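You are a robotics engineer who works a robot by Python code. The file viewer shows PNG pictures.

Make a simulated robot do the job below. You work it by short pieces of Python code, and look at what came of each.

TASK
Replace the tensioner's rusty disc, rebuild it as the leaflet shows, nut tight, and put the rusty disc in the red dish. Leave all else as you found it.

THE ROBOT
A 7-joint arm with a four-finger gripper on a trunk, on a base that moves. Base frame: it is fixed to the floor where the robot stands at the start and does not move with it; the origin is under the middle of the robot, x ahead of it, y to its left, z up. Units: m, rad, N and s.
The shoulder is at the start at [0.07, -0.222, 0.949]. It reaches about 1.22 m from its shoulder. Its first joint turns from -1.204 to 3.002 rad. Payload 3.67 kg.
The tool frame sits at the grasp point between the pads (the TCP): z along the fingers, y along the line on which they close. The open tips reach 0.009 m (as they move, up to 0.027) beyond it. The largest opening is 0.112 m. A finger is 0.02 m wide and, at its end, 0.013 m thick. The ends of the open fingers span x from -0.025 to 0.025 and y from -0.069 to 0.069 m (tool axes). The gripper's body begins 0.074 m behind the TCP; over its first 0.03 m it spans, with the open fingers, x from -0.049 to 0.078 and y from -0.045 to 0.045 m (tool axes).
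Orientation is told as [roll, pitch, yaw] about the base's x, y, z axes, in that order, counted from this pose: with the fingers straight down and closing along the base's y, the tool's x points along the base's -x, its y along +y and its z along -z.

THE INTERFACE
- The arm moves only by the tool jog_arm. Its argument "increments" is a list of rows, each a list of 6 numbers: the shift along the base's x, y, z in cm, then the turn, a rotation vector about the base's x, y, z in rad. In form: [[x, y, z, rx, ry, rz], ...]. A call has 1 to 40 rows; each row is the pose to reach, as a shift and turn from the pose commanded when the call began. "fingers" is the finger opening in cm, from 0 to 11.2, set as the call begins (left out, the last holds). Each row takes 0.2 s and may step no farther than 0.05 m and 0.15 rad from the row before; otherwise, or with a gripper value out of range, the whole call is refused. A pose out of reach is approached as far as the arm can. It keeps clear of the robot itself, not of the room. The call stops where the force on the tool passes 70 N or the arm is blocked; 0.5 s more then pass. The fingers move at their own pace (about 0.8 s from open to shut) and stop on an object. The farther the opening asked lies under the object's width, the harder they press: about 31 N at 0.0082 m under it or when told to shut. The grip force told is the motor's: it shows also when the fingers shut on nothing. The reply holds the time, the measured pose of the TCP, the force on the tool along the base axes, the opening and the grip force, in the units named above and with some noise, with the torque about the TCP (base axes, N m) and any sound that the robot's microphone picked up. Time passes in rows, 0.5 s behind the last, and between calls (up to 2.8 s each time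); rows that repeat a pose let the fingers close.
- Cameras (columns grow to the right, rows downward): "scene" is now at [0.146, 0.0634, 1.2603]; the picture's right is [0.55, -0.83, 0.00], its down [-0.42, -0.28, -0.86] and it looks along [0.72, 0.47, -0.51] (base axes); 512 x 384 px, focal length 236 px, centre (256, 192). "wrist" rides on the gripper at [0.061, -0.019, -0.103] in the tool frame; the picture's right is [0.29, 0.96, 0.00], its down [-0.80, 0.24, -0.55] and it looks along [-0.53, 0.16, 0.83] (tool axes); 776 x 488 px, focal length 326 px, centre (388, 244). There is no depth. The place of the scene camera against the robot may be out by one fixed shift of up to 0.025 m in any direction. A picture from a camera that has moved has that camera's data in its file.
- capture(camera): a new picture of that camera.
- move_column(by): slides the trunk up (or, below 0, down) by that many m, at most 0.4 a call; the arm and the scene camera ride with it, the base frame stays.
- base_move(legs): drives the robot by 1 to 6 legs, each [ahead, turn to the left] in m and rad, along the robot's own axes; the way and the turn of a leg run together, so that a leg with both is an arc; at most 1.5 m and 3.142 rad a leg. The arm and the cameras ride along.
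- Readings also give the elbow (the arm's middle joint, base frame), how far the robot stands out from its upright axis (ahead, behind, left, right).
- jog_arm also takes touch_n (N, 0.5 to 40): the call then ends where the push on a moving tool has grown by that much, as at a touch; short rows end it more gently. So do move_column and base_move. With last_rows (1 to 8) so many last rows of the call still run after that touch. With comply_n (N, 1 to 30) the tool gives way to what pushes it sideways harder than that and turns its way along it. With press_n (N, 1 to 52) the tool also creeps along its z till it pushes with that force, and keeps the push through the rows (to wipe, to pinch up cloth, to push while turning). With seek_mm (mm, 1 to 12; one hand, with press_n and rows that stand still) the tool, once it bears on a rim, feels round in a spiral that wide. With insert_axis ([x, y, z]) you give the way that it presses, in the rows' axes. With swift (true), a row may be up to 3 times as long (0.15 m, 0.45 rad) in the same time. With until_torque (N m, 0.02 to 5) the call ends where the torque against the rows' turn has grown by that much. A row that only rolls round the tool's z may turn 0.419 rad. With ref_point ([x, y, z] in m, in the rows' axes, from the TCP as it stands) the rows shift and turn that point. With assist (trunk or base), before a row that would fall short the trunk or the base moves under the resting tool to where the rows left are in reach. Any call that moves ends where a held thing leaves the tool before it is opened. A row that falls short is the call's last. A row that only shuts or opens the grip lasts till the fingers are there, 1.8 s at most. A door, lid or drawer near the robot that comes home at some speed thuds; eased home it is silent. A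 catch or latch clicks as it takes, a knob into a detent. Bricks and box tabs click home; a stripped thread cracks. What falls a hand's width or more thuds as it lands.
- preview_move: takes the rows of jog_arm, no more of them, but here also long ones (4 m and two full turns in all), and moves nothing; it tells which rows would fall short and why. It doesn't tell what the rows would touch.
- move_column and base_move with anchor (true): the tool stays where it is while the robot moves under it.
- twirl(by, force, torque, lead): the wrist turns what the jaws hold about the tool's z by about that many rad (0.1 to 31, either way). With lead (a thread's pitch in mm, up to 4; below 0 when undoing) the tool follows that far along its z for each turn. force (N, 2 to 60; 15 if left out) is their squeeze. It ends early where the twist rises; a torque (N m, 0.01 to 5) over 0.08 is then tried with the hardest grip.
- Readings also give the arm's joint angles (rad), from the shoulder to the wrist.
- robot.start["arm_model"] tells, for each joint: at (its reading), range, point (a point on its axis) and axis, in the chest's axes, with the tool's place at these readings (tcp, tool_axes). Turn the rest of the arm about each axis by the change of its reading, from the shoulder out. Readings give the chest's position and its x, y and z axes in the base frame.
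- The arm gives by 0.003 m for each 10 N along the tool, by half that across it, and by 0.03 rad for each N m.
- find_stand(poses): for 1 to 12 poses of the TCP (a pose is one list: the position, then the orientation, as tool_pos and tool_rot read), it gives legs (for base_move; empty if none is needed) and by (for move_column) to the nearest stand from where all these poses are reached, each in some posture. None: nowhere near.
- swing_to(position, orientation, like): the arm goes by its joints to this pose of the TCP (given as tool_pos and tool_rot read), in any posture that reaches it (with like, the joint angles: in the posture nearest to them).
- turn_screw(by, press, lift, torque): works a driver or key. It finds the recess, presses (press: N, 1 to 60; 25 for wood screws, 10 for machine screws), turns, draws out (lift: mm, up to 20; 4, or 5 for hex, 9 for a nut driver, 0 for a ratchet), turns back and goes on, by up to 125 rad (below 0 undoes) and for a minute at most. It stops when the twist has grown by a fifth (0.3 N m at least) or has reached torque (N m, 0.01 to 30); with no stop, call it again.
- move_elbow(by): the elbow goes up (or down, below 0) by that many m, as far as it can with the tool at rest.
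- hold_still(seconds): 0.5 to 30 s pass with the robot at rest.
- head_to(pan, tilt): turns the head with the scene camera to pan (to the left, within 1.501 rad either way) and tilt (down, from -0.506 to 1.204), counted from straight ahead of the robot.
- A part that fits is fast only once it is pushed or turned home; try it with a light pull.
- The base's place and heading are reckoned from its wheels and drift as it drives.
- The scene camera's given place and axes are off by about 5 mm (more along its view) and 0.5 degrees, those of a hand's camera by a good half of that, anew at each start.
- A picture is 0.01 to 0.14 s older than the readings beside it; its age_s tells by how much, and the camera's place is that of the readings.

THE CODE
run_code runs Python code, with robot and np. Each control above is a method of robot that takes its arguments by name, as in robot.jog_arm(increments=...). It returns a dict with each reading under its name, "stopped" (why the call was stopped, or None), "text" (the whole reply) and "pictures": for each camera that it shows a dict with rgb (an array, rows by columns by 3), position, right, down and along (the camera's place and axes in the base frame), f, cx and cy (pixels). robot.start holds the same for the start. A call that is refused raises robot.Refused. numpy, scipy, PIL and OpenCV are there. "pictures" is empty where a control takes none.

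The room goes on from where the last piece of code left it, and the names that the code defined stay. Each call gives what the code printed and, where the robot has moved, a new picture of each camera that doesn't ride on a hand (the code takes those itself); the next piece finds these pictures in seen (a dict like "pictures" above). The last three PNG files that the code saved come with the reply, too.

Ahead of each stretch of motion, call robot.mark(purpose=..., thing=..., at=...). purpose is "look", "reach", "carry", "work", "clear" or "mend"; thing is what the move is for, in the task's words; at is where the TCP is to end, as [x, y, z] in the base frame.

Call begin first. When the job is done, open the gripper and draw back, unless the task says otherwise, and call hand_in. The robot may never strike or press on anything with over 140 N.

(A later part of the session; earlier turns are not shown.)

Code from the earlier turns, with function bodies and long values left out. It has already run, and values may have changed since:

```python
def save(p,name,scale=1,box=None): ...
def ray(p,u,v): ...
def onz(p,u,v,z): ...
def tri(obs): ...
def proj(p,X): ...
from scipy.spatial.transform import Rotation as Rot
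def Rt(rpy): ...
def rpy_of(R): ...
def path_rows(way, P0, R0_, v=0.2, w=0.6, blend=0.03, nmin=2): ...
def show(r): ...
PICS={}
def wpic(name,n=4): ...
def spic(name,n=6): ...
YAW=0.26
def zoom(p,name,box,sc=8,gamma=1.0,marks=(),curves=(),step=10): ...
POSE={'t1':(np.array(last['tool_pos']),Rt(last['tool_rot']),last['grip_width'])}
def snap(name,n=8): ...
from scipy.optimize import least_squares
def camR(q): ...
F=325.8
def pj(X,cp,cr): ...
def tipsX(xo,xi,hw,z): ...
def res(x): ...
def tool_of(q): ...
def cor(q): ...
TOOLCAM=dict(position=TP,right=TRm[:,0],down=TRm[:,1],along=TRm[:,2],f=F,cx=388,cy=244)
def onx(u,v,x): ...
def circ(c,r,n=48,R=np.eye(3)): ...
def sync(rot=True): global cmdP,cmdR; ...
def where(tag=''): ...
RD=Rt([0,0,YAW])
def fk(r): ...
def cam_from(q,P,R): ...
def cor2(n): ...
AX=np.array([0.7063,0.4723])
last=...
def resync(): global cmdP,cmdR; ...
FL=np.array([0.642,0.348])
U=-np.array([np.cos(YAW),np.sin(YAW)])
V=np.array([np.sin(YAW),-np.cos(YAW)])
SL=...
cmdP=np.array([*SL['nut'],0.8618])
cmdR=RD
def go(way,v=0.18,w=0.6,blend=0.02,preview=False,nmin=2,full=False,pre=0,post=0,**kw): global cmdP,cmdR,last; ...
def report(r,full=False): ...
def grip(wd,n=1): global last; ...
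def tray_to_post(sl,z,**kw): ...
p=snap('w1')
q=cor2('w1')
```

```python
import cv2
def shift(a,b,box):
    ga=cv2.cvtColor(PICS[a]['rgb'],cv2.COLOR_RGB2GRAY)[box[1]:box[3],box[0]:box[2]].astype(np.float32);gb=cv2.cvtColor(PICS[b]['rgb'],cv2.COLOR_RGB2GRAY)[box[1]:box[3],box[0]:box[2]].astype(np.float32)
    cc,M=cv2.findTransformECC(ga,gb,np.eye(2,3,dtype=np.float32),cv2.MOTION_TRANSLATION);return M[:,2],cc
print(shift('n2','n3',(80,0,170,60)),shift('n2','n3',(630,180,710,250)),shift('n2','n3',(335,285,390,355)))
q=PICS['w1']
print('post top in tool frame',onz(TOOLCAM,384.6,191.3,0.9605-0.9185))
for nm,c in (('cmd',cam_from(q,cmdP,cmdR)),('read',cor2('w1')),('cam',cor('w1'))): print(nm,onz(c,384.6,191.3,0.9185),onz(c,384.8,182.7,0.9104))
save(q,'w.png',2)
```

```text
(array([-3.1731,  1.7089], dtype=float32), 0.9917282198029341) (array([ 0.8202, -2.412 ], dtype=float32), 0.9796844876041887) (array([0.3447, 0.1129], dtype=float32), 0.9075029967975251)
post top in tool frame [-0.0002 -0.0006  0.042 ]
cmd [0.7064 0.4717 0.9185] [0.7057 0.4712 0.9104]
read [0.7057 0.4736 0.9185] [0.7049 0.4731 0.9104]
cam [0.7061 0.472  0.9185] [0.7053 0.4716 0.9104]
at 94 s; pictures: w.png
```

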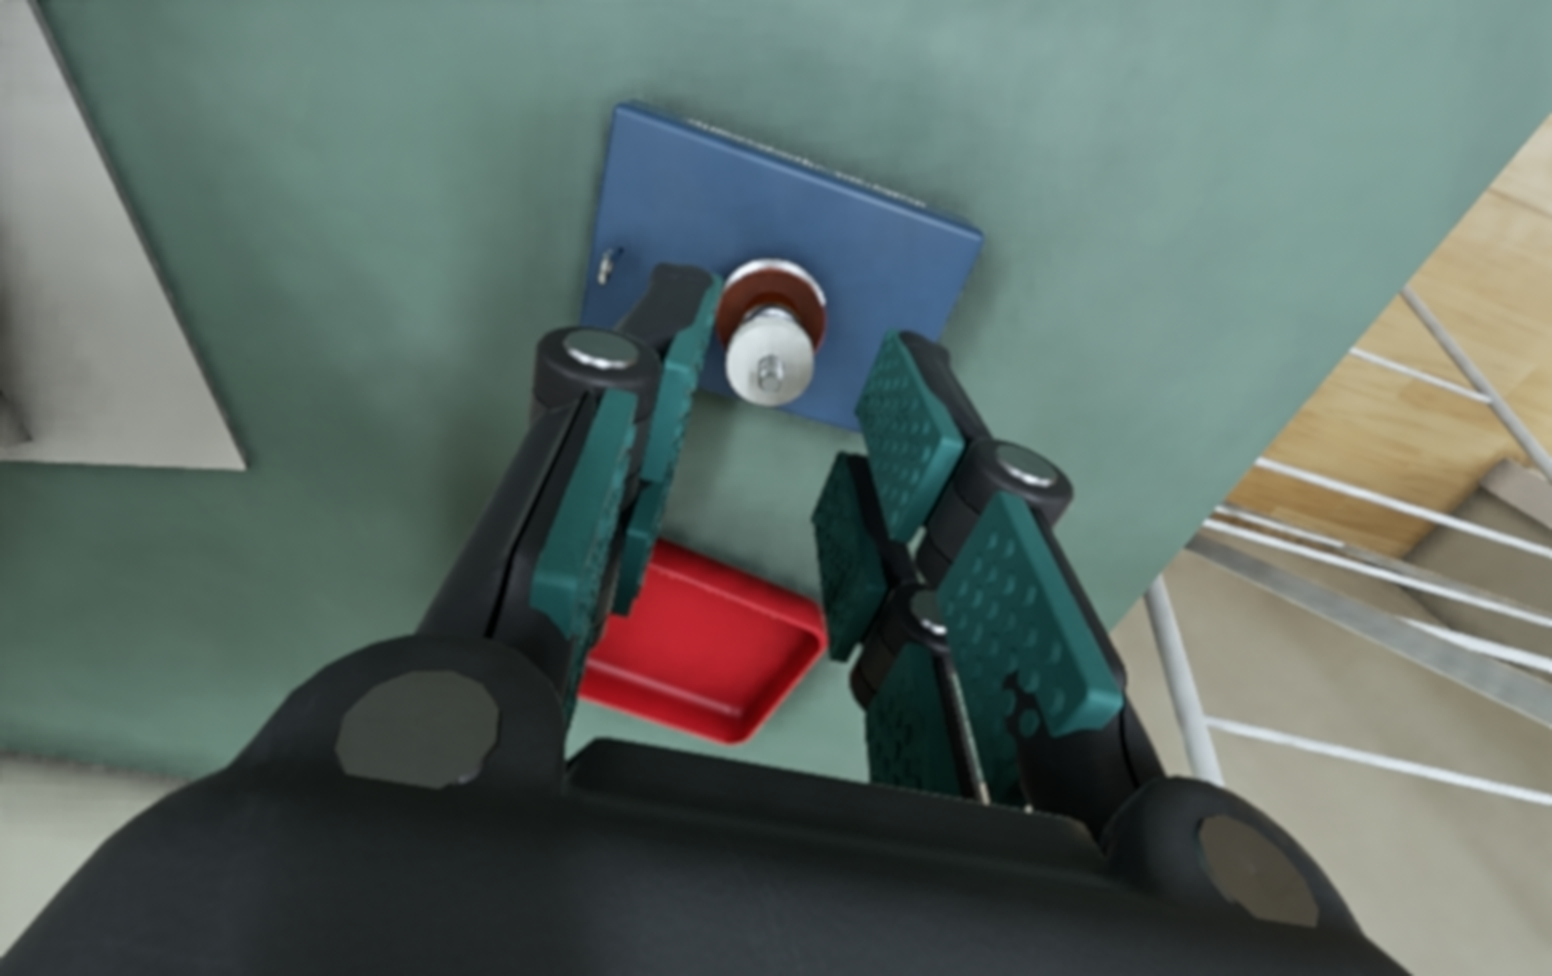

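```python
AX=np.array([0.7061,0.4717])
CMD={'w1':(cmdP.copy(),cmdR.copy())}
def snap(name,n=8):
    p=wpic(name,n);POSE[name]=(np.array(last['tool_pos']),Rt(last['tool_rot']),last['grip_width']);CMD[name]=(cmdP.copy(),cmdR.copy());return p
def cc(n): return cam_from(n,CMD[n][0],tool_of(PICS[n])[1])
r=go([([*AX,0.931],RD)],v=0.06);where()
snap('w2');q=cc('w2')
zoom(q,'a.png',(320,120,470,260),7,0.9,curves=[proj(q,circ([*AX,z],r)) for z,r in [(0.9185,0.0025),(0.9104,0.011),(0.878,0.016)]])
grip(1.5,2);where()
snap('w3');q=cc('w3')
zoom(q,'b.png',(320,120,470,260),7,0.9,curves=[proj(q,circ([*AX,z],r)) for z,r in [(0.9185,0.0025),(0.9104,0.011),(0.878,0.016)]])
```

```text
{'t': 95.7, 'stopped': None, 'tool_pos': [0.7047, 0.4714, 0.9315], 'tool_rot': [0.0, -0.001, 0.256], 'contact_force': [0.7, -0.4, 0.3], 'wrist_torque': [-0.01, 0.03, 0.03], 'grip_width': 0.0334, 'gripper_force': 0.0}
  meas-cmd mm [-1.4 -0.3  0.5]
 TCP [0.7046 0.4723 0.9305] rpy [-0.0016  0.0004  0.2543] err mm [-1.5  0.6 -0.5]
{'t': 96.5, 'stopped': None, 'tool_pos': [0.7046, 0.4713, 0.9319], 'tool_rot': [0.0, -0.001, 0.256], 'contact_force': [1.0, -0.3, 3.2], 'wrist_torque': [0.01, -0.06, 0.0], 'grip_width': 0.0146, 'gripper_force': 0.2}
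['mean force: [0.33, -0.23, 1.45]']
  meas-cmd mm [-1.5 -0.4  0.9]
 TCP [0.7061 0.4716 0.9325] rpy [-0.001   0.0004  0.2554] err mm [-0.  -0.1  1.5]
at 97 s; pictures: scene, a.png, b.png
```

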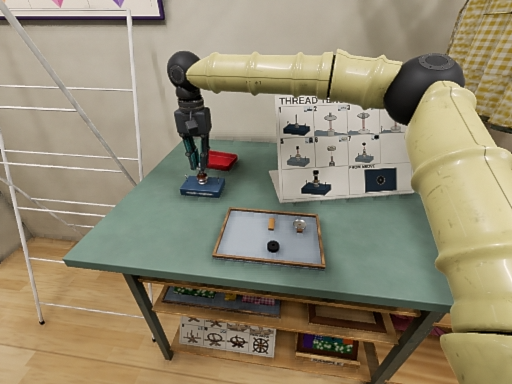

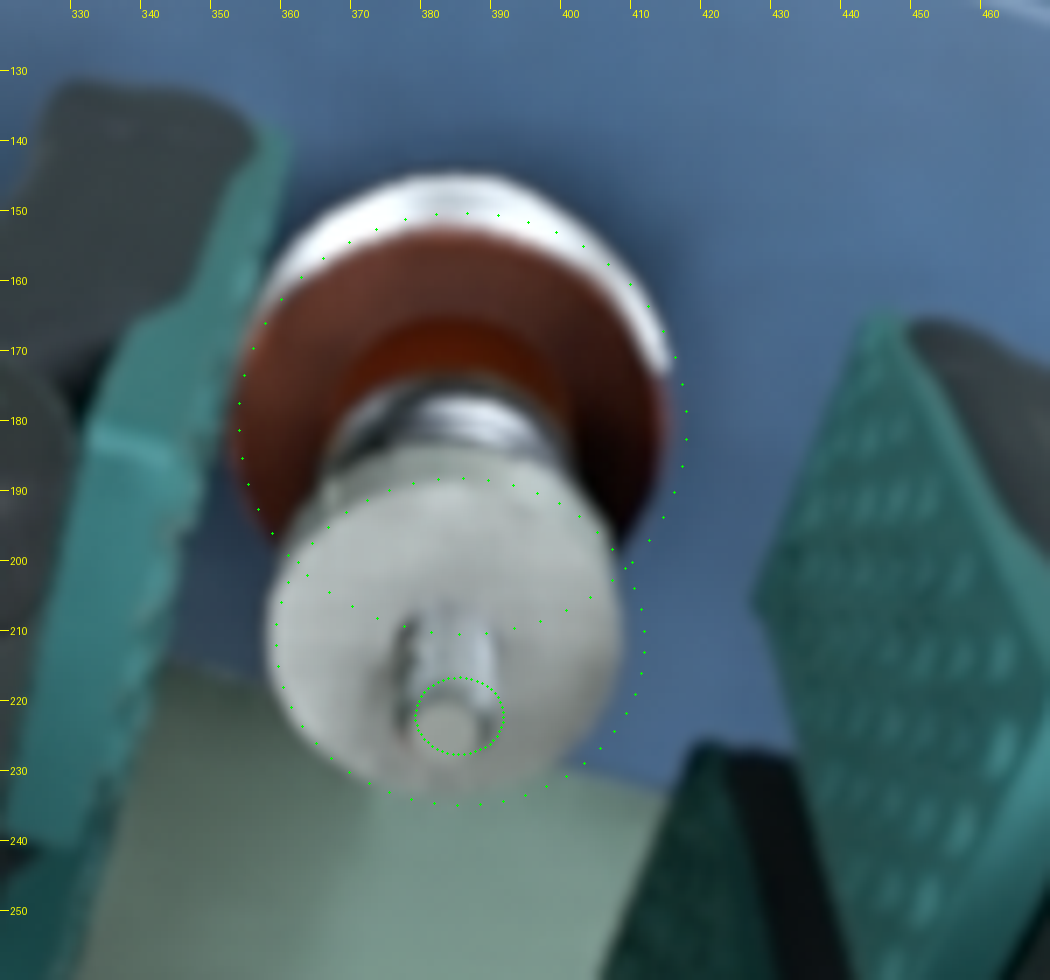

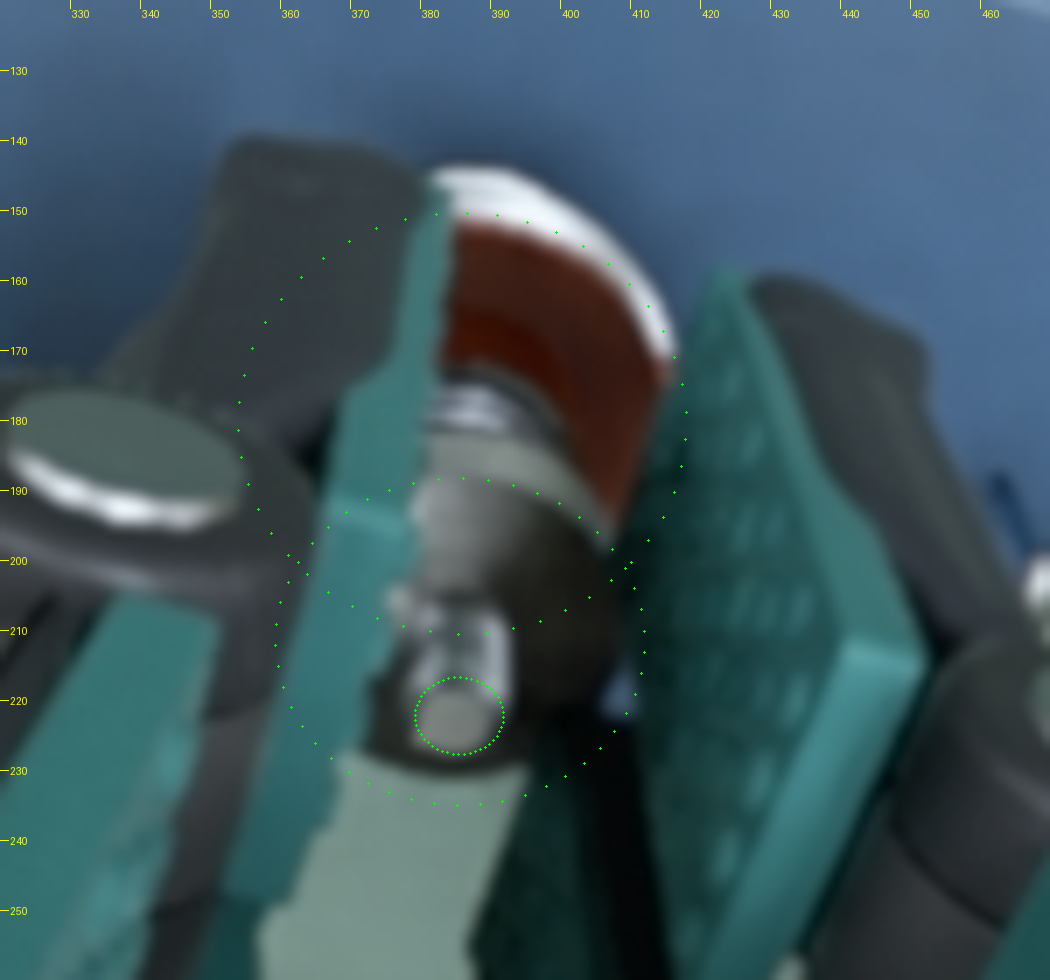

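```python
from scipy.ndimage import map_coordinates,gaussian_filter
def prior(n):
    P,R=tool_of(PICS[n]);return (P+POSE[n][0])/2,Rot.from_matrix(np.array([R,POSE[n][1]])).mean().as_matrix()
def bpt(b,a,c,dz=0):
    # b: x,y,ztop,yaw,hx,hy ; a,c in metres along base axes
    ca,sa=np.cos(b[3]),np.sin(b[3]);a=np.asarray(a,float);c=np.asarray(c,float)
    return np.stack([b[0]+ca*a-sa*c,b[1]+sa*a+ca*c,b[2]+dz+0*a+0*c],-1)
def bedges(b,cam):
    E={}
    for k,(p0,p1,nn) in dict(near=((-1,-1),(-1,1),(-1,0)),far=((1,-1),(1,1),(1,0)),right=((-1,-1),(1,-1),(0,-1)),left=((-1,1),(1,1),(0,1))).items():
        X0=bpt(b,p0[0]*b[4],p0[1]*b[5]);X1=bpt(b,p1[0]*b[4],p1[1]*b[5]);n=bpt(b,*nn)-bpt(b,0,0)
        if (cam['position']-X0)@n>0: X0=X0-[0,0,b[6]];X1=X1-[0,0,b[6]]
        E[k]=(X0,X1)
    return E
def find_edges(cam,b,rng=7):
    im=cam['rgb'].astype(float);f=(im[...,2]-im[...,1])/(im[...,2]+im[...,1]+1);lum=im.mean(2);sat=(im[...,1]-im[...,0])/(im[...,1]+im[...,0]+1)
    out={};cen=proj(cam,b[:3])
    for k,(X0,X1) in bedges(b,cam).items():
        u0,u1=proj(cam,X0),proj(cam,X1);L=np.linalg.norm(u1-u0);t=(u1-u0)/L;n=np.array([-t[1],t[0]])
        if n@(u0-cen)<0:n=-n
        pts=[]
        for s_ in np.arange(8,L-8,3):
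            c=u0+t*s_;ds=np.arange(-rng-4,rng+4.01,0.25);xy=c+ds[:,None]*n
            if xy.min()<1 or xy[:,0].max()>774 or xy[:,1].max()>486: continue
            co=[xy[:,1]-.5,xy[:,0]-.5];v=map_coordinates(f,co,order=1);l=map_coordinates(lum,co,order=1);sa=map_coordinates(sat,co,order=1)
            a,z=v[:8].mean(),v[-8:].mean()
            if a<0.09 or z>0.0 or l.min()<35 or sa.min()<0.05 or sa[-8:].mean()>0.2: continue
            m=(a+z)/2;i=np.where((v[:-1]>m)&(v[1:]<=m))[0]
            if len(i)!=1: continue
            i=i[0];pts.append(c+n*(ds[i]+0.25*(v[i]-m)/(v[i]-v[i+1])))
        if len(pts)>=3: out[k]=np.array(pts)
    return out
def eres(cam,b,ed):
    E=bedges(b,cam);o=[]
    for k,pts in ed.items():
        u0,u1=proj(cam,E[k][0]),proj(cam,E[k][1]);t=(u1-u0)/np.linalg.norm(u1-u0);o.append(((pts-u0)@np.array([-t[1],t[0]]))/0.3*min(1,np.sqrt(5/len(pts))))
    return np.concatenate(o) if o else np.zeros(0)
b0=np.array([0.7063,0.472,0.8515,0.25,0.0372,0.0575,0.023])
names=['t1','t2','t3','t4','t5','t6','w1','w2','w3']
ED={n:find_edges(cam_from(n,*prior(n)),b0) for n in names}
print({n:{k:len(v) for k,v in e_.items()} for n,e_ in ED.items()})
AXO=[('nut','t1',380.7,158.6),('nut','t2',385,183.3),('nut','t3',387.4,218.9),('nut','t4',384.8,216),('post','w1',384.6,191.3),('post','w2',383.6,224),('post','w3',385.2,222.5),('post','t2',384.9,181.6),('post','t3',387.3,215.6),('post','t4',384.8,213),('post','t5',385.8,208.8),('wash','w1',384.8,182.7),('wash','w2',383.4,210.8)]
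zi=dict(nut=7,post=8,wash=9)
def poses(x): 
    return {n:(PR[n][0]+x[10+6*i:13+6*i],Rot.from_rotvec(x[13+6*i:16+6*i]).as_matrix()@PR[n][1]) for i,n in enumerate(names)}
PR={n:prior(n) for n in names}
def resb(x):
    cams={n:cam_from(n,*pr) for n,pr in poses(x).items()};o=[eres(cams[n],x[:7],ED[n]) for n in names]
    for k,n,u,v in AXO: o.append((proj(cams[n],[x[0],x[1],x[zi[k]]])-[u,v])/0.5)
    d=x[10:].reshape(-1,6);o+= [d[:,:3].ravel()/0.0006,d[:,3:].ravel()/0.0015]
    return np.concatenate(o)
x0=np.r_[b0,0.921,0.917,0.906,np.zeros(6*len(names))]
ob=least_squares(resb,x0,x_scale=0.001,loss='soft_l1');cov=np.linalg.inv(ob.jac.T@ob.jac)
print(ob.x[:10],np.sqrt(np.diag(cov))[:10],np.sqrt(np.mean(ob.fun**2)))
PO=poses(ob.x)
for n in names: print(n,PO[n][0],rpy_of(PO[n][1]),'read-',np.round(1000*(POSE[n][0]-PO[n][0]),1),'cam-',np.round(1000*(tool_of(PICS[n])[0]-PO[n][0]),1))
for k,n,u,v in AXO: print(k,n,proj(cam_from(n,*PO[n]),[*ob.x[:2],ob.x[zi[k]]])-[u,v])
print('tips w3',onx(384.7,146.5,.0247),onx(422,157,.0247),onx(386.5,254,-.0247),'w2',onx(361.7,139.5,.0247),onx(443.5,164,.0247),onx(427,205.5,.0051),onx(418.5,225.5,-.0051))
```

```text
{'t1': {'near': 7, 'far': 26, 'right': 27, 'left': 26}, 't2': {'near': 51, 'far': 14, 'right': 24, 'left': 17}, 't3': {'near': 62, 'far': 3, 'right': 28, 'left': 17}, 't4': {'near': 61, 'right': 32, 'left': 22}, 't5': {'near': 61, 'far': 6, 'right': 30, 'left': 18}, 't6': {'near': 46, 'far': 10, 'right': 37}, 'w1': {'near': 55, 'far': 12, 'right': 29, 'left': 18}, 'w2': {'near': 63, 'far': 8, 'right': 25, 'left': 16}, 'w3': {'near': 62, 'far': 6, 'right': 35, 'left': 24}}
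[0.7089 0.4734 0.8426 0.2366 0.0397 0.0603 0.0136 0.9169 0.9136 0.9011] [0.0005 0.0004 0.0018 0.0009 0.0004 0.0005 0.0035 0.0012 0.0012 0.0013] 0.8912168970925298
t1 [0.6782 0.4684 0.9994] [ 0.0006 -0.3534  0.2613] read- [-0.7  0.  -0.7] cam- [ 1.5  0.7 -0.7]
t2 [0.7057 0.4719 0.9765] [0.0025 0.0022 0.263 ] read- [-1.5 -0.8 -0.3] cam- [-0.7 -0.4  0.9]
t3 [0.7069 0.4714 0.9368] [ 0.0016 -0.004   0.2621] read- [-0.5  0.7 -0.4] cam- [ 0.4  0.6 -0.3]
t4 [0.7068 0.4728 0.938 ] [-0.0056 -0.0016  0.2549] read- [-0.5 -0.3  0.5] cam- [1.  1.  0.9]
t5 [0.7079 0.4726 0.941 ] [-0.0009  0.002   0.2645] read- [ 1.1 -0.4 -0.2] cam- [ 0.9  0.3 -0.3]
t6 [0.7094 0.4731 0.9483] [-0.0072  0.0164  1.1458] read- [-0.8 -0.7  2.9] cam- [ 0.8 -1.6  2.4]
w1 [0.706  0.4724 0.9607] [-0.0016  0.0017  0.256 ] read- [-0.7  1.6  0.2] cam- [-0.2  0.2 -0.1]
w2 [0.7048 0.4721 0.9313] [-0.0005  0.0002  0.2554] read- [-0.1 -0.7  0.2] cam- [-0.1  0.2 -0.7]
w3 [0.7053 0.4717 0.9323] [-0.0001  0.0003  0.256 ] read- [-0.7 -0.4 -0.4] cam- [ 0.8 -0.1  0.2]
nut t1 [ 0.1711 -0.8132]
nut t2 [-0.0986  0.1352]
nut t3 [-0.1485  0.0205]
nut t4 [-0.0674  0.4158]
post w1 [0.0143 1.2995]
post w2 [-0.4693  0.8671]
post w3 [-0.619   0.5783]
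post t2 [ 0.0222 -0.6223]
post t3 [-0.0491 -0.4609]
post t4 [ 0.0285 -0.2698]
post t5 [ 0.2459 -0.8849]
wash w1 [ 0.0081 -0.1127]
wash w2 [0.045  0.0818]
tips w3 [ 0.0247 -0.0077  0.0266] [0.0247 0.0078 0.0273] [-0.0247  0.0076  0.0272] w2 [ 0.0247 -0.0169  0.0268] [0.0247 0.0169 0.0266] [0.0051 0.0172 0.0272] [-0.0051  0.0168  0.0266]
at 97 s; pictures: none, as the robot has not moved
```

```python
BASE=ob.x[:7].copy();AX=BASE[:2].copy()
def zr(q,c,near,wpx):
    # near: pixel of the edge nearest the camera; wpx: width in px
    r=0.01
    for _ in range(5):
        o_,d=ray(q,*near);h=np.linalg.norm(AX-o_[:2]);t=(h-r)/np.linalg.norm(d[:2]);z=(o_+t*d)[2]
        r=wpx/2*((np.r_[AX,z]-o_)@q['along'])/F
    print(c,'z %.4f r %.4f'%(z,r))
q=cam_from('t1',*PO['t1'])
zr(q,'rusty',(388.5,90.3),49.5);zr(q,'sleeve bot',(388,99.3),27);zr(q,'sleeve top',(387.3,108.3),28.5);zr(q,'washer bot',(385.5,120.6),36);zr(q,'nut bot',(384.5,129),43);zr(q,'nut top',(383,139),45.3)
q2=cam_from('w2',*PO['w2'])
zr(q2,'rusty',(384,152.3),62.5);zr(q2,'sleeve bot',(384,165.3),34);zr(q2,'sleeve top',(384,173),36);zr(q2,'washer bot',(384,183.3),48.5);zr(q2,'washer top',(384,188.5),50.7)
parts=[(0.9169,0.0135),(0.9011,0.0112),(0.894,0.0112),(0.879,0.009),(0.867,0.009),(0.8705,0.0168)]
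zoom(q,'a.png',(330,65,450,185),9,0.6,curves=[proj(q,circ([*AX,z],r)) for z,r in parts])
zoom(q2,'b.png',(335,135,435,245),9,0.7,curves=[proj(q2,circ([*AX,z],r)) for z,r in parts[1:]])
S4=spic('s4');zoom(S4,'c.png',(175,140,235,205),14,0.7)
```

```text
rusty z 0.8715 r 0.0167
sleeve bot z 0.8687 r 0.0092
sleeve top z 0.8796 r 0.0094
washer bot z 0.8962 r 0.0113
nut bot z 0.9074 r 0.0131
nut top z 0.9173 r 0.0133
rusty z 0.8697 r 0.0165
sleeve bot z 0.8678 r 0.0091
sleeve top z 0.8787 r 0.0091
washer bot z 0.8963 r 0.0112
washer top z 0.9022 r 0.0113
at 97 s; pictures: a.png, b.png, c.png
```

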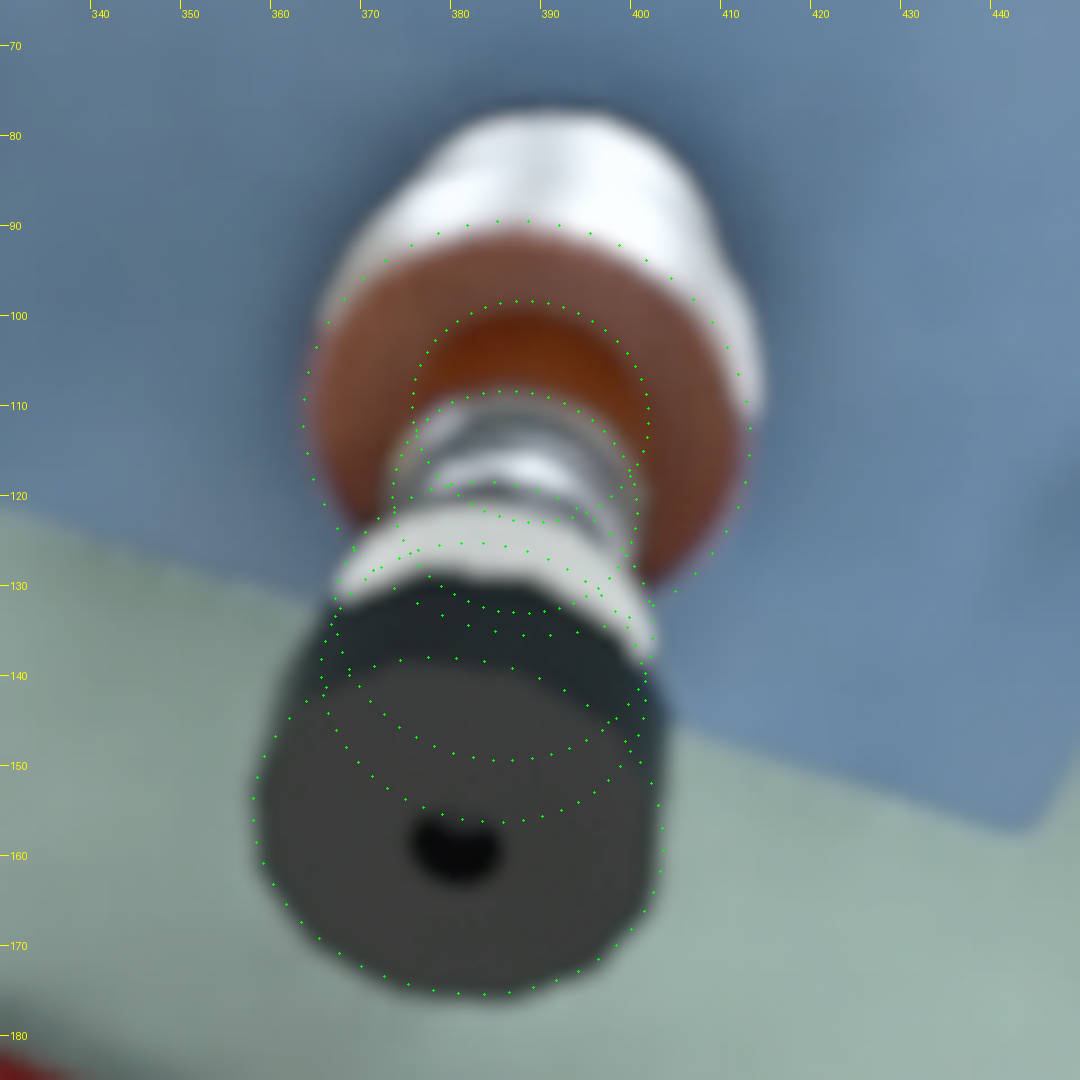

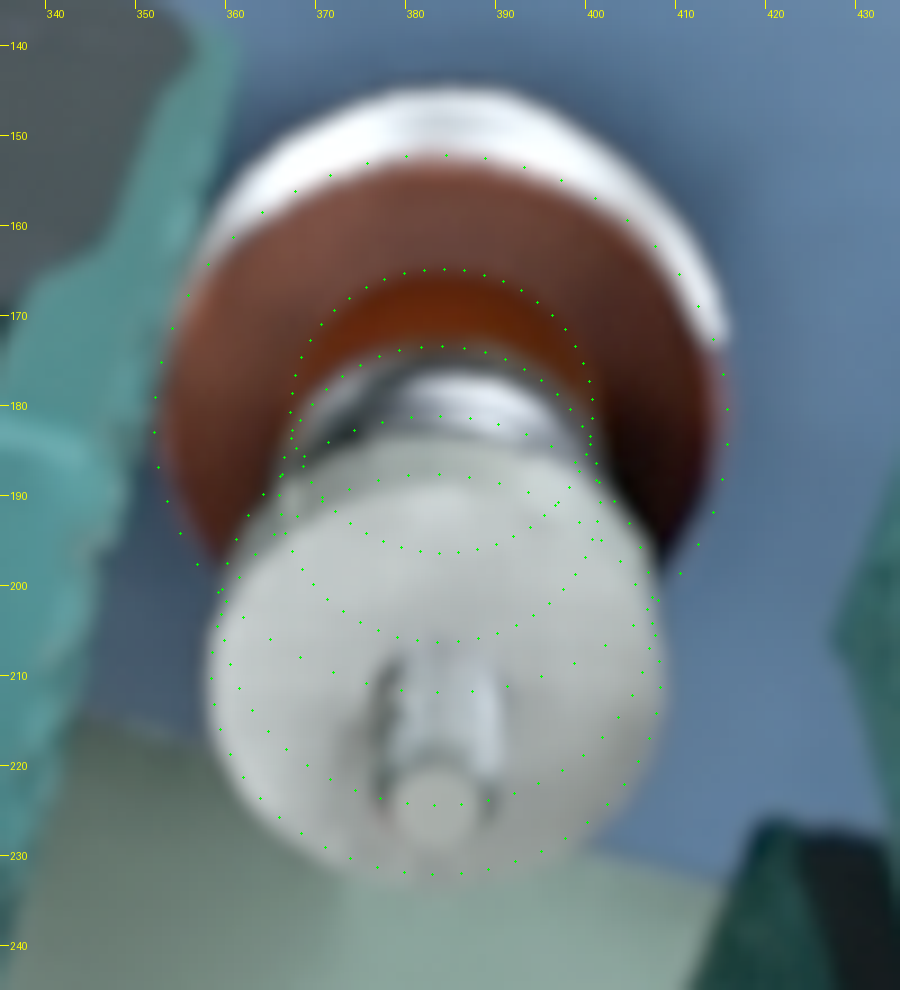

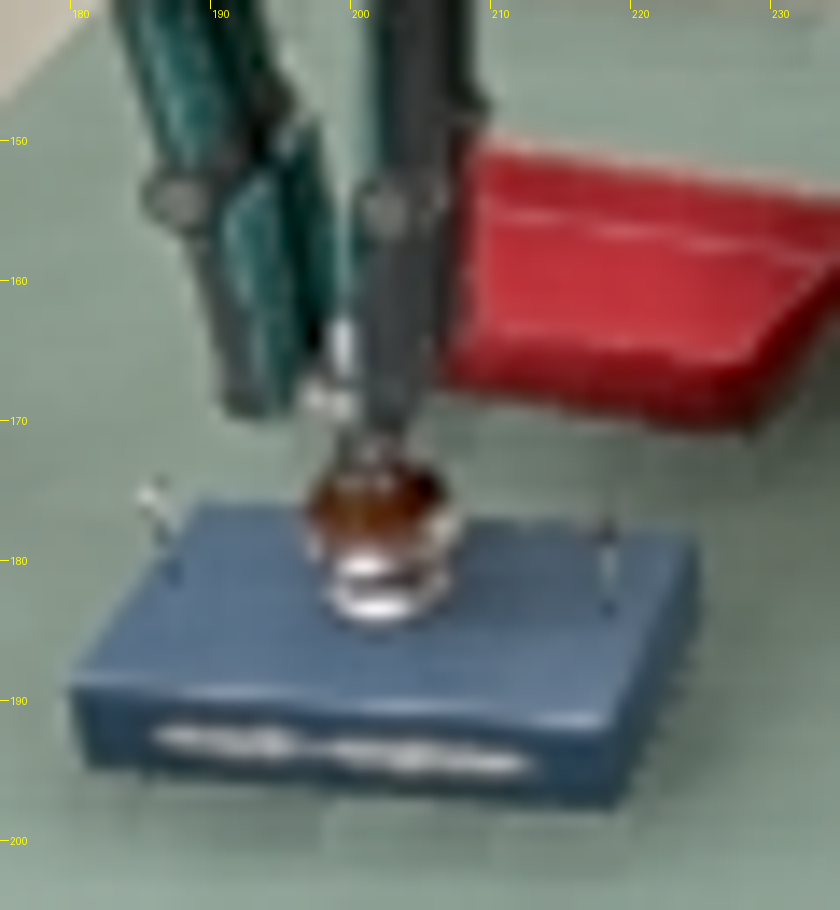

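```python
def locate(n,extra=(),pr=True):
    P0,R0_=prior(n);ed=find_edges(cam_from(n,P0,R0_),BASE);ED[n]=ed
    def f(x):
        c=cam_from(n,P0+x[:3],Rot.from_rotvec(x[3:]).as_matrix()@R0_)
        return np.concatenate([eres(c,BASE,ed),x[:3]/0.0006,x[3:]/0.0015]+[(proj(c,X)-uv)/0.4 for X,uv in extra])
    o=least_squares(f,np.zeros(6),x_scale=0.001,loss='soft_l1');PO[n]=(P0+o.x[:3],Rot.from_rotvec(o.x[3:]).as_matrix()@R0_)
    if pr: print(n,'vis',PO[n][0],rpy_of(PO[n][1]),'vis-cmd mm',np.round(1000*(PO[n][0]-CMD[n][0]),1),{k:len(v) for k,v in ed.items()})
    return cam_from(n,*PO[n])
robot.mark(purpose='mend',thing='white washer',at=[0.7085,0.4732,0.925])
r=go([([0.7090,0.4730,0.9248],RD)],v=0.03,fingers=3.0,pre=1)
snap('w4');q=locate('w4')
zoom(q,'a.png',(320,130,470,270),7,0.9,curves=[proj(q,circ([*AX,z],r)) for z,r in [(0.9127,0.0025),(0.9015,0.0112),(0.8705,0.0166)]])
robot.mark(purpose='reach',thing='white washer',at=cmdP.tolist())
grip(1.5,3)
snap('w5');q=locate('w5')
zoom(q,'b.png',(320,130,470,270),7,0.9,curves=[proj(q,circ([*AX,z],r)) for z,r in [(0.9127,0.0025),(0.9015,0.0112),(0.8705,0.0166)]])
```

```text
{'t': 98.0, 'stopped': None, 'tool_pos': [0.7072, 0.4738, 0.9262], 'tool_rot': [0.0, -0.001, 0.255], 'contact_force': [-0.9, 0.2, 0.3], 'wrist_torque': [-0.01, 0.0, -0.01], 'grip_width': 0.03, 'gripper_force': 0.0}
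  meas-cmd mm [-1.8  0.8  1.4]
w4 vis [0.7071 0.4733 0.926 ] [ 0.0002 -0.0002  0.2568] vis-cmd mm [-1.9  0.3  1.2] {'near': 68, 'far': 4, 'right': 30, 'left': 20}
{'t': 99.0, 'stopped': None, 'tool_pos': [0.7076, 0.4737, 0.9258], 'tool_rot': [0.0, -0.001, 0.255], 'contact_force': [-0.1, -0.4, 0.2], 'wrist_torque': [-0.02, -0.01, -0.01], 'grip_width': 0.0182, 'gripper_force': 8.0}
['mean force: [0.18, -0.08, -0.18]']
  meas-cmd mm [-1.4  0.7  1. ]
w5 vis [0.7074 0.4732 0.9254] [ 0.0001 -0.0001  0.2565] vis-cmd mm [-1.6  0.2  0.6] {'near': 69, 'far': 6, 'right': 37, 'left': 25}
at 99 s; pictures: scene, a.png, b.png
```

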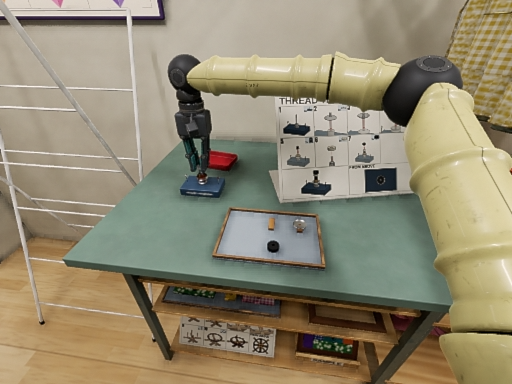

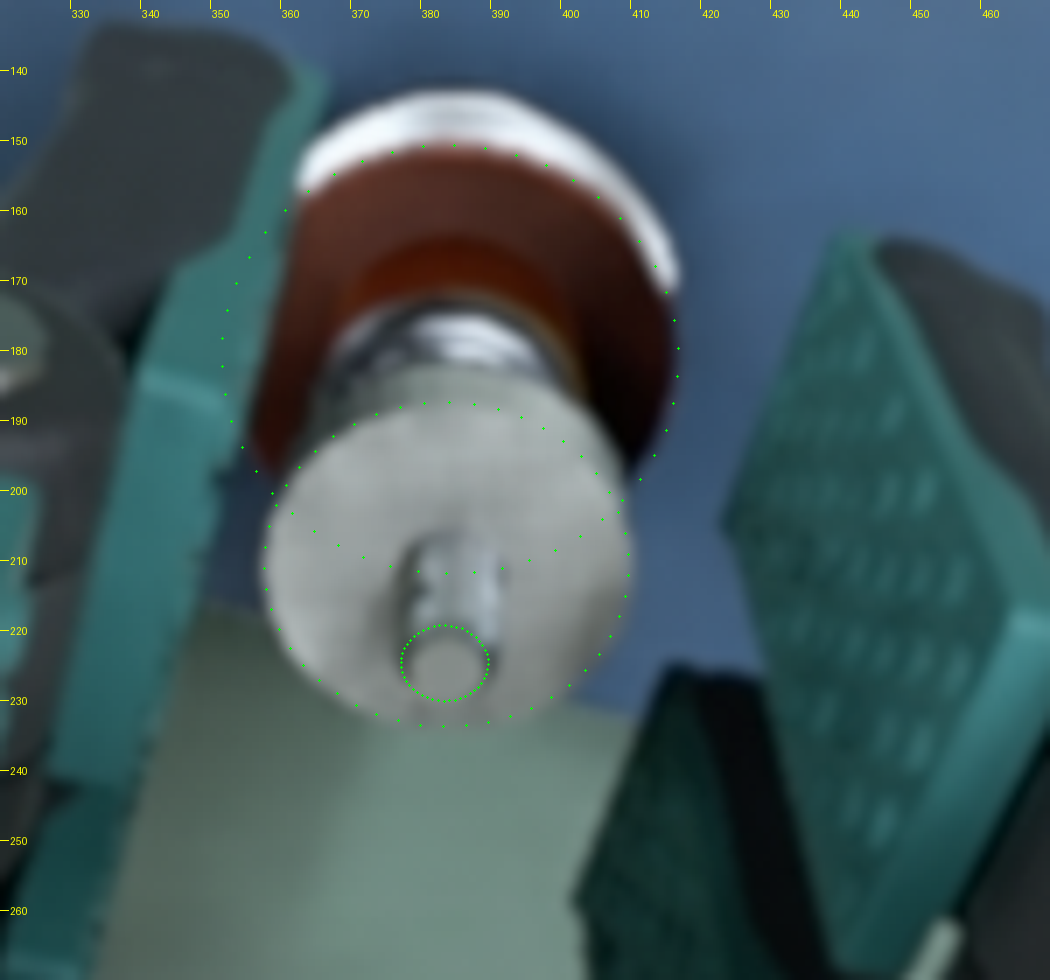

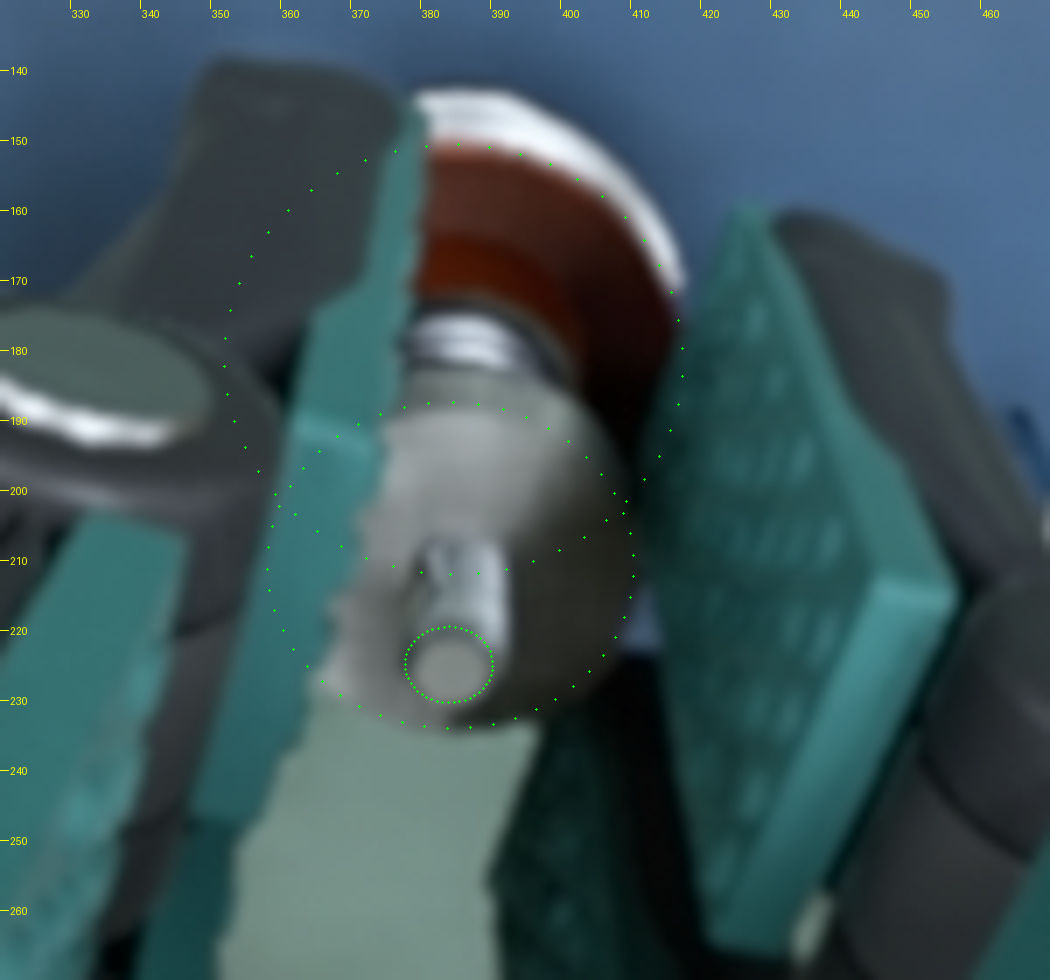

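```python
names=['t1','t2','t3','t4','t5','t6','w1','w2','w3','w4','w5'];PR={n:prior(n) for n in names}
AXO=[a for a in AXO if not(a[0]=='post' and a[1][0]=='t')]+[('post','w4',384.1,225.3),('post','w5',384.5,225.2),('wash','w4',384,210.7)]
def resb2(x): return np.r_[resb(x),(x[9]-0.9047)/0.0005]
ob=least_squares(resb2,np.r_[BASE,0.919,0.915,0.904,np.zeros(6*len(names))],x_scale=0.001);print(ob.x[:10],np.sqrt(np.mean(ob.fun**2)))
PO=poses(ob.x);BASE=ob.x[:7].copy();AX=BASE[:2].copy();ZPOST=ob.x[8]
for n in names: print(n,PO[n][0],'read-',np.round(1000*(POSE[n][0]-PO[n][0]),1),'cam-',np.round(1000*(tool_of(PICS[n])[0]-PO[n][0]),1))
q=cam_from('t1',*PO['t1'])
zr(q,'rusty',(388.5,90.3),49.5);zr(q,'sleeve bot',(388,99.3),27);zr(q,'sleeve top',(387.3,108.3),28.5);zr(q,'washer bot',(385.5,120.6),36);zr(q,'nut bot',(384.5,129),43);zr(q,'nut top',(383,139),45.3)
q2=cam_from('w2',*PO['w2'])
zr(q2,'rusty',(384,152.3),62.5);zr(q2,'sleeve bot',(384,165.3),34);zr(q2,'sleeve top',(384,173),36);zr(q2,'washer bot',(384,183.3),48.5);zr(q2,'washer top',(384,188.5),50.7)
robot.mark(purpose='carry',thing='white washer',at=[*SL['washer'],0.857])
r=go([([*cmdP[:2],0.955],RD)],v=0.03,fingers=1.2)
snap('w6');q=locate('w6')
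zoom(q,'a.png',(320,120,470,260),7,0.8,curves=[proj(q,circ([*AX,z],r)) for z,r in [(ZPOST,0.0025)]])
```

```text
[0.7078 0.4728 0.8463 0.2378 0.039  0.0593 0.0133 0.9195 0.9153 0.9039] 0.7804390913518175
t1 [0.6791 0.4684 0.9992] read- [-1.6 -0.  -0.5] cam- [ 0.6  0.6 -0.6]
t2 [0.7057 0.472  0.9762] read- [-1.5 -0.9 -0. ] cam- [-0.7 -0.5  1.2]
t3 [0.7069 0.4715 0.9372] read- [-0.5  0.6 -0.8] cam- [ 0.4  0.5 -0.7]
t4 [0.7068 0.4728 0.9384] read- [-0.5 -0.3  0.1] cam- [1.  1.  0.5]
t5 [0.7079 0.4726 0.9413] read- [ 1.1 -0.4 -0.5] cam- [ 0.9  0.2 -0.6]
t6 [0.7086 0.4735 0.9489] read- [-0.  -1.1  2.3] cam- [ 1.7 -2.   1.8]
w1 [0.706  0.4725 0.9607] read- [-0.7  1.5  0.2] cam- [-0.2  0.1 -0. ]
w2 [0.7047 0.4721 0.9317] read- [-0.  -0.7 -0.2] cam- [-0.1  0.2 -1.1]
w3 [0.7052 0.4717 0.9327] read- [-0.6 -0.4 -0.8] cam- [ 0.8 -0.1 -0.2]
w4 [0.7071 0.4732 0.9265] read- [ 0.1  0.6 -0.3] cam- [-0.2  0.3 -1. ]
w5 [0.7074 0.4731 0.9259] read- [ 0.2  0.6 -0.1] cam- [-0.2  0.2 -0.7]
rusty z 0.8747 r 0.0164
sleeve bot z 0.8720 r 0.0090
sleeve top z 0.8827 r 0.0092
washer bot z 0.8990 r 0.0111
nut bot z 0.9099 r 0.0128
nut top z 0.9196 r 0.0131
rusty z 0.8729 r 0.0163
sleeve bot z 0.8711 r 0.0089
sleeve top z 0.8817 r 0.0090
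washer bot z 0.8990 r 0.0110
washer top z 0.9048 r 0.0111
{'t': 100.9, 'stopped': None, 'tool_pos': [0.7091, 0.473, 0.9565], 'tool_rot': [0.0, 0.001, 0.255], 'contact_force': [0.0, -0.6, 0.5], 'wrist_torque': [0.0, 0.01, 0.0], 'grip_width': 0.0182, 'gripper_force': 17.0}
  meas-cmd mm [0.1 0.  1.5]
w6 vis [0.7089 0.4735 0.9559] [-0.0006  0.0015  0.2564] vis-cmd mm [-0.1  0.5  0.9] {'near': 60, 'far': 5, 'right': 34, 'left': 22}
at 101 s; pictures: scene, a.png
```

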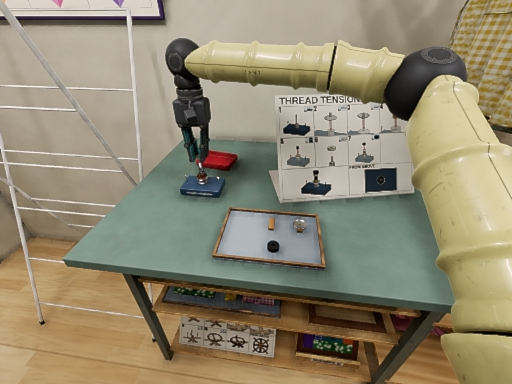

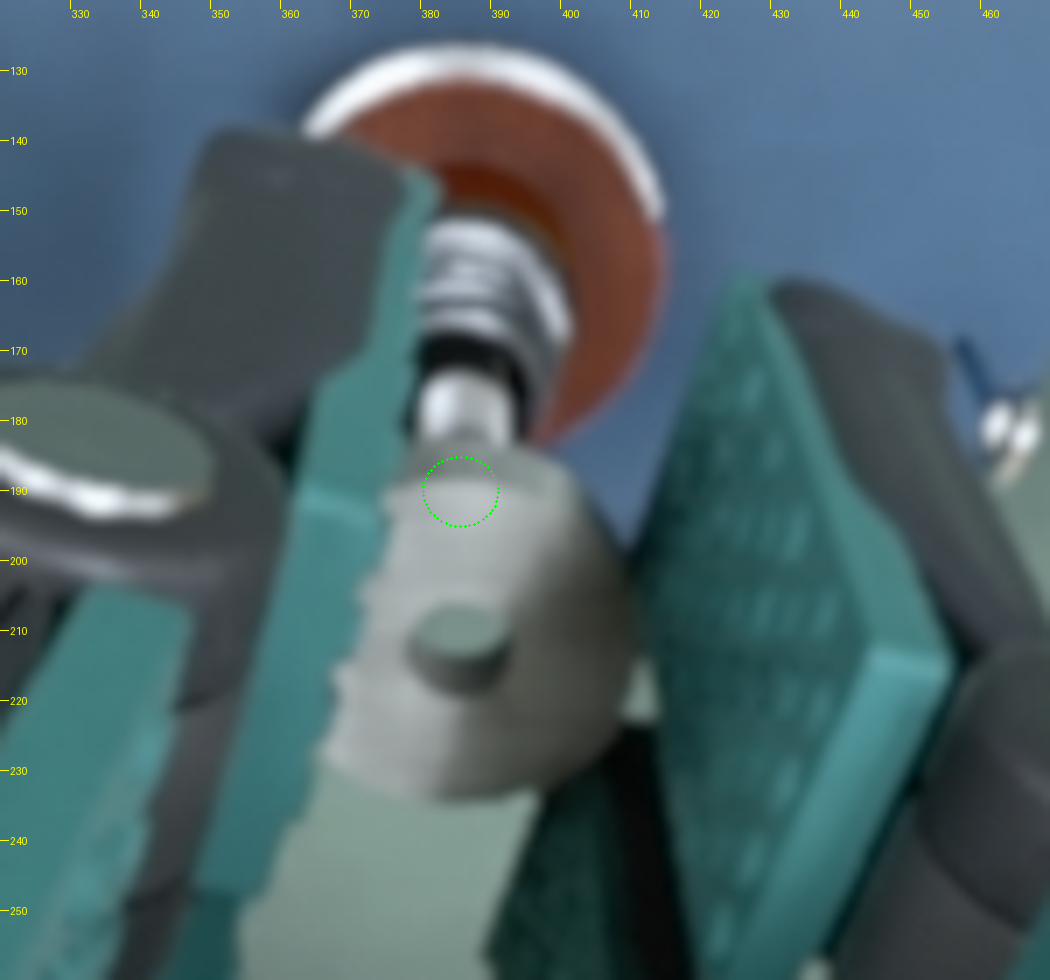

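```python
def post_to_tray(sl,z,**kw):
    zt=max(cmdP[2],0.955)
    return go([([*(0.15*sl+0.85*AX),zt+0.006],RD),([*(0.8*sl+0.2*AX),0.93],RD),([*sl,z+0.02],RD),([*sl,z],RD)],**kw)
r=post_to_tray(SL['washer'],0.864)
r=go([([*SL['washer'],0.848],RD)],v=0.012,touch_n=2.5)
p=snap('w7');save(p,'w.png',2);print(cmdP)
```

```text
{'t': 103.6, 'stopped': None, 'tool_pos': [0.5306, 0.2586, 0.8643], 'tool_rot': [0.0, 0.001, 0.256], 'contact_force': [-0.6, 0.1, 0.7], 'wrist_torque': [0.02, -0.01, -0.01], 'grip_width': 0.0182, 'gripper_force': 17.5}
  meas-cmd mm [-2.6 -0.4  0.3]
{'t': 105.8, 'stopped': "stopped in row 8: the force on the tool changed by as much as was asked; the commanded pose now lies on the row's line, as far along as the tool got", 'tool_pos': [0.5325, 0.2591, 0.8528], 'tool_rot': [0.0, -0.001, 0.256], 'contact_force': [0.3, -0.2, 0.9], 'wrist_torque': [-0.01, -0.02, -0.01], 'grip_width': 0.0182, 'gripper_force': 17.7}
["stopped in row 8: the force on the tool changed by as much as was asked; the commanded pose now lies on the row's line, as far along as the tool got"]
  meas-cmd mm [-0.7  0.1  0. ]
[0.5332 0.259  0.8528]
at 106 s; pictures: scene, w.png
```

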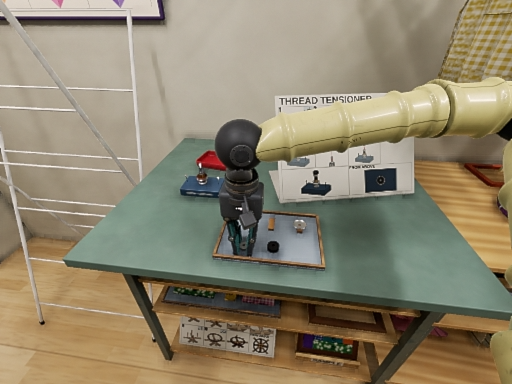

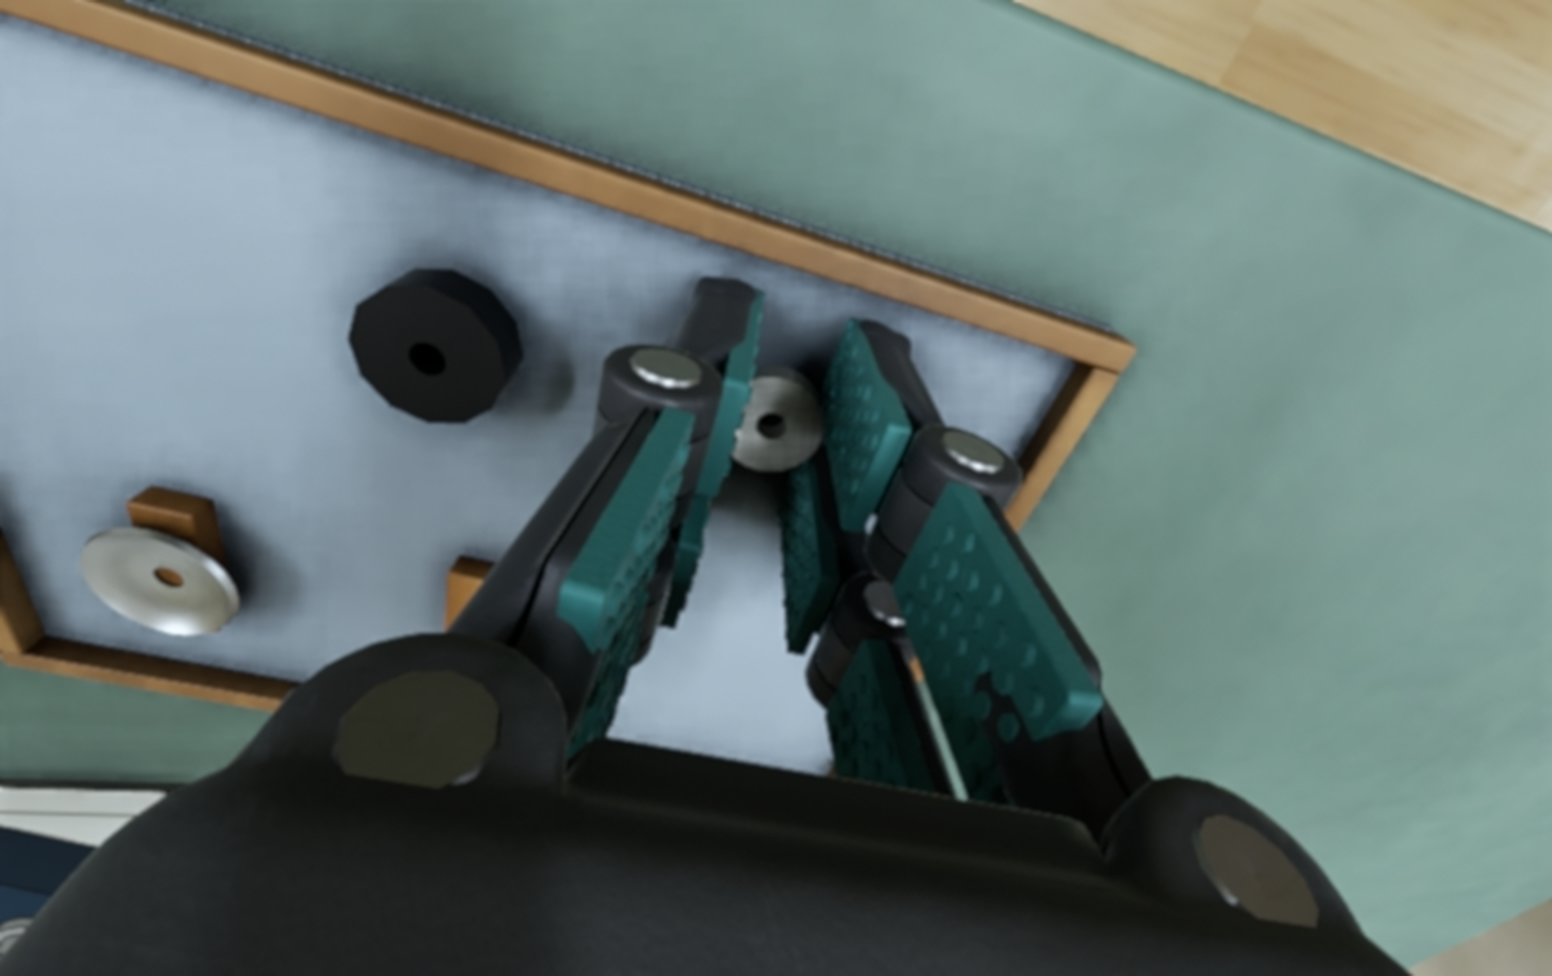

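```python
ZW=0.8528
robot.mark(purpose='clear',thing='white washer',at=cmdP.tolist())
grip(2.9)
p=snap('w8');zoom(p,'b.png',(20,230,140,330),9,0.8)
robot.mark(purpose='reach',thing='spring',at=[*AX,0.913])
HY=np.array([0.0012,-0.0002])
r=go([([*SL['washer'],0.89],RD),([*(0.6*SL['washer']+0.4*AX),0.96],RD),([*(AX+HY),0.968],RD),([*(AX+HY),0.935],RD)])
snap('s1');q=locate('s1')
zoom(q,'a.png',(330,130,450,250),9,0.8,curves=[proj(q,circ([*AX,z],r)) for z,r in [(ZPOST,0.0025),(0.898,0.007),(0.882,0.009)]])
```

```text
{'t': 106.3, 'stopped': None, 'tool_pos': [0.5303, 0.2606, 0.8536], 'tool_rot': [0.0, -0.001, 0.256], 'contact_force': [-0.1, 0.3, 2.1], 'wrist_torque': [-0.02, -0.02, 0.03], 'grip_width': 0.0288, 'gripper_force': 0.0}
['mean force: [-0.2, 0.16, 0.92]']
  meas-cmd mm [-2.9  1.6  0.8]
{'t': 109.3, 'stopped': None, 'tool_pos': [0.706, 0.4734, 0.9325], 'tool_rot': [-0.002, 0.001, 0.255], 'contact_force': [-0.4, 0.6, -0.8], 'wrist_torque': [0.0, 0.02, -0.01], 'grip_width': 0.0293, 'gripper_force': 0.1}
  meas-cmd mm [-3.   0.8 -2.5]
s1 vis [0.7064 0.4733 0.9336] [-0.0017  0.001   0.2565] vis-cmd mm [-2.6  0.7 -1.4] {'near': 66, 'far': 14, 'right': 29, 'left': 19}
at 109 s; pictures: scene, b.png, a.png
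```

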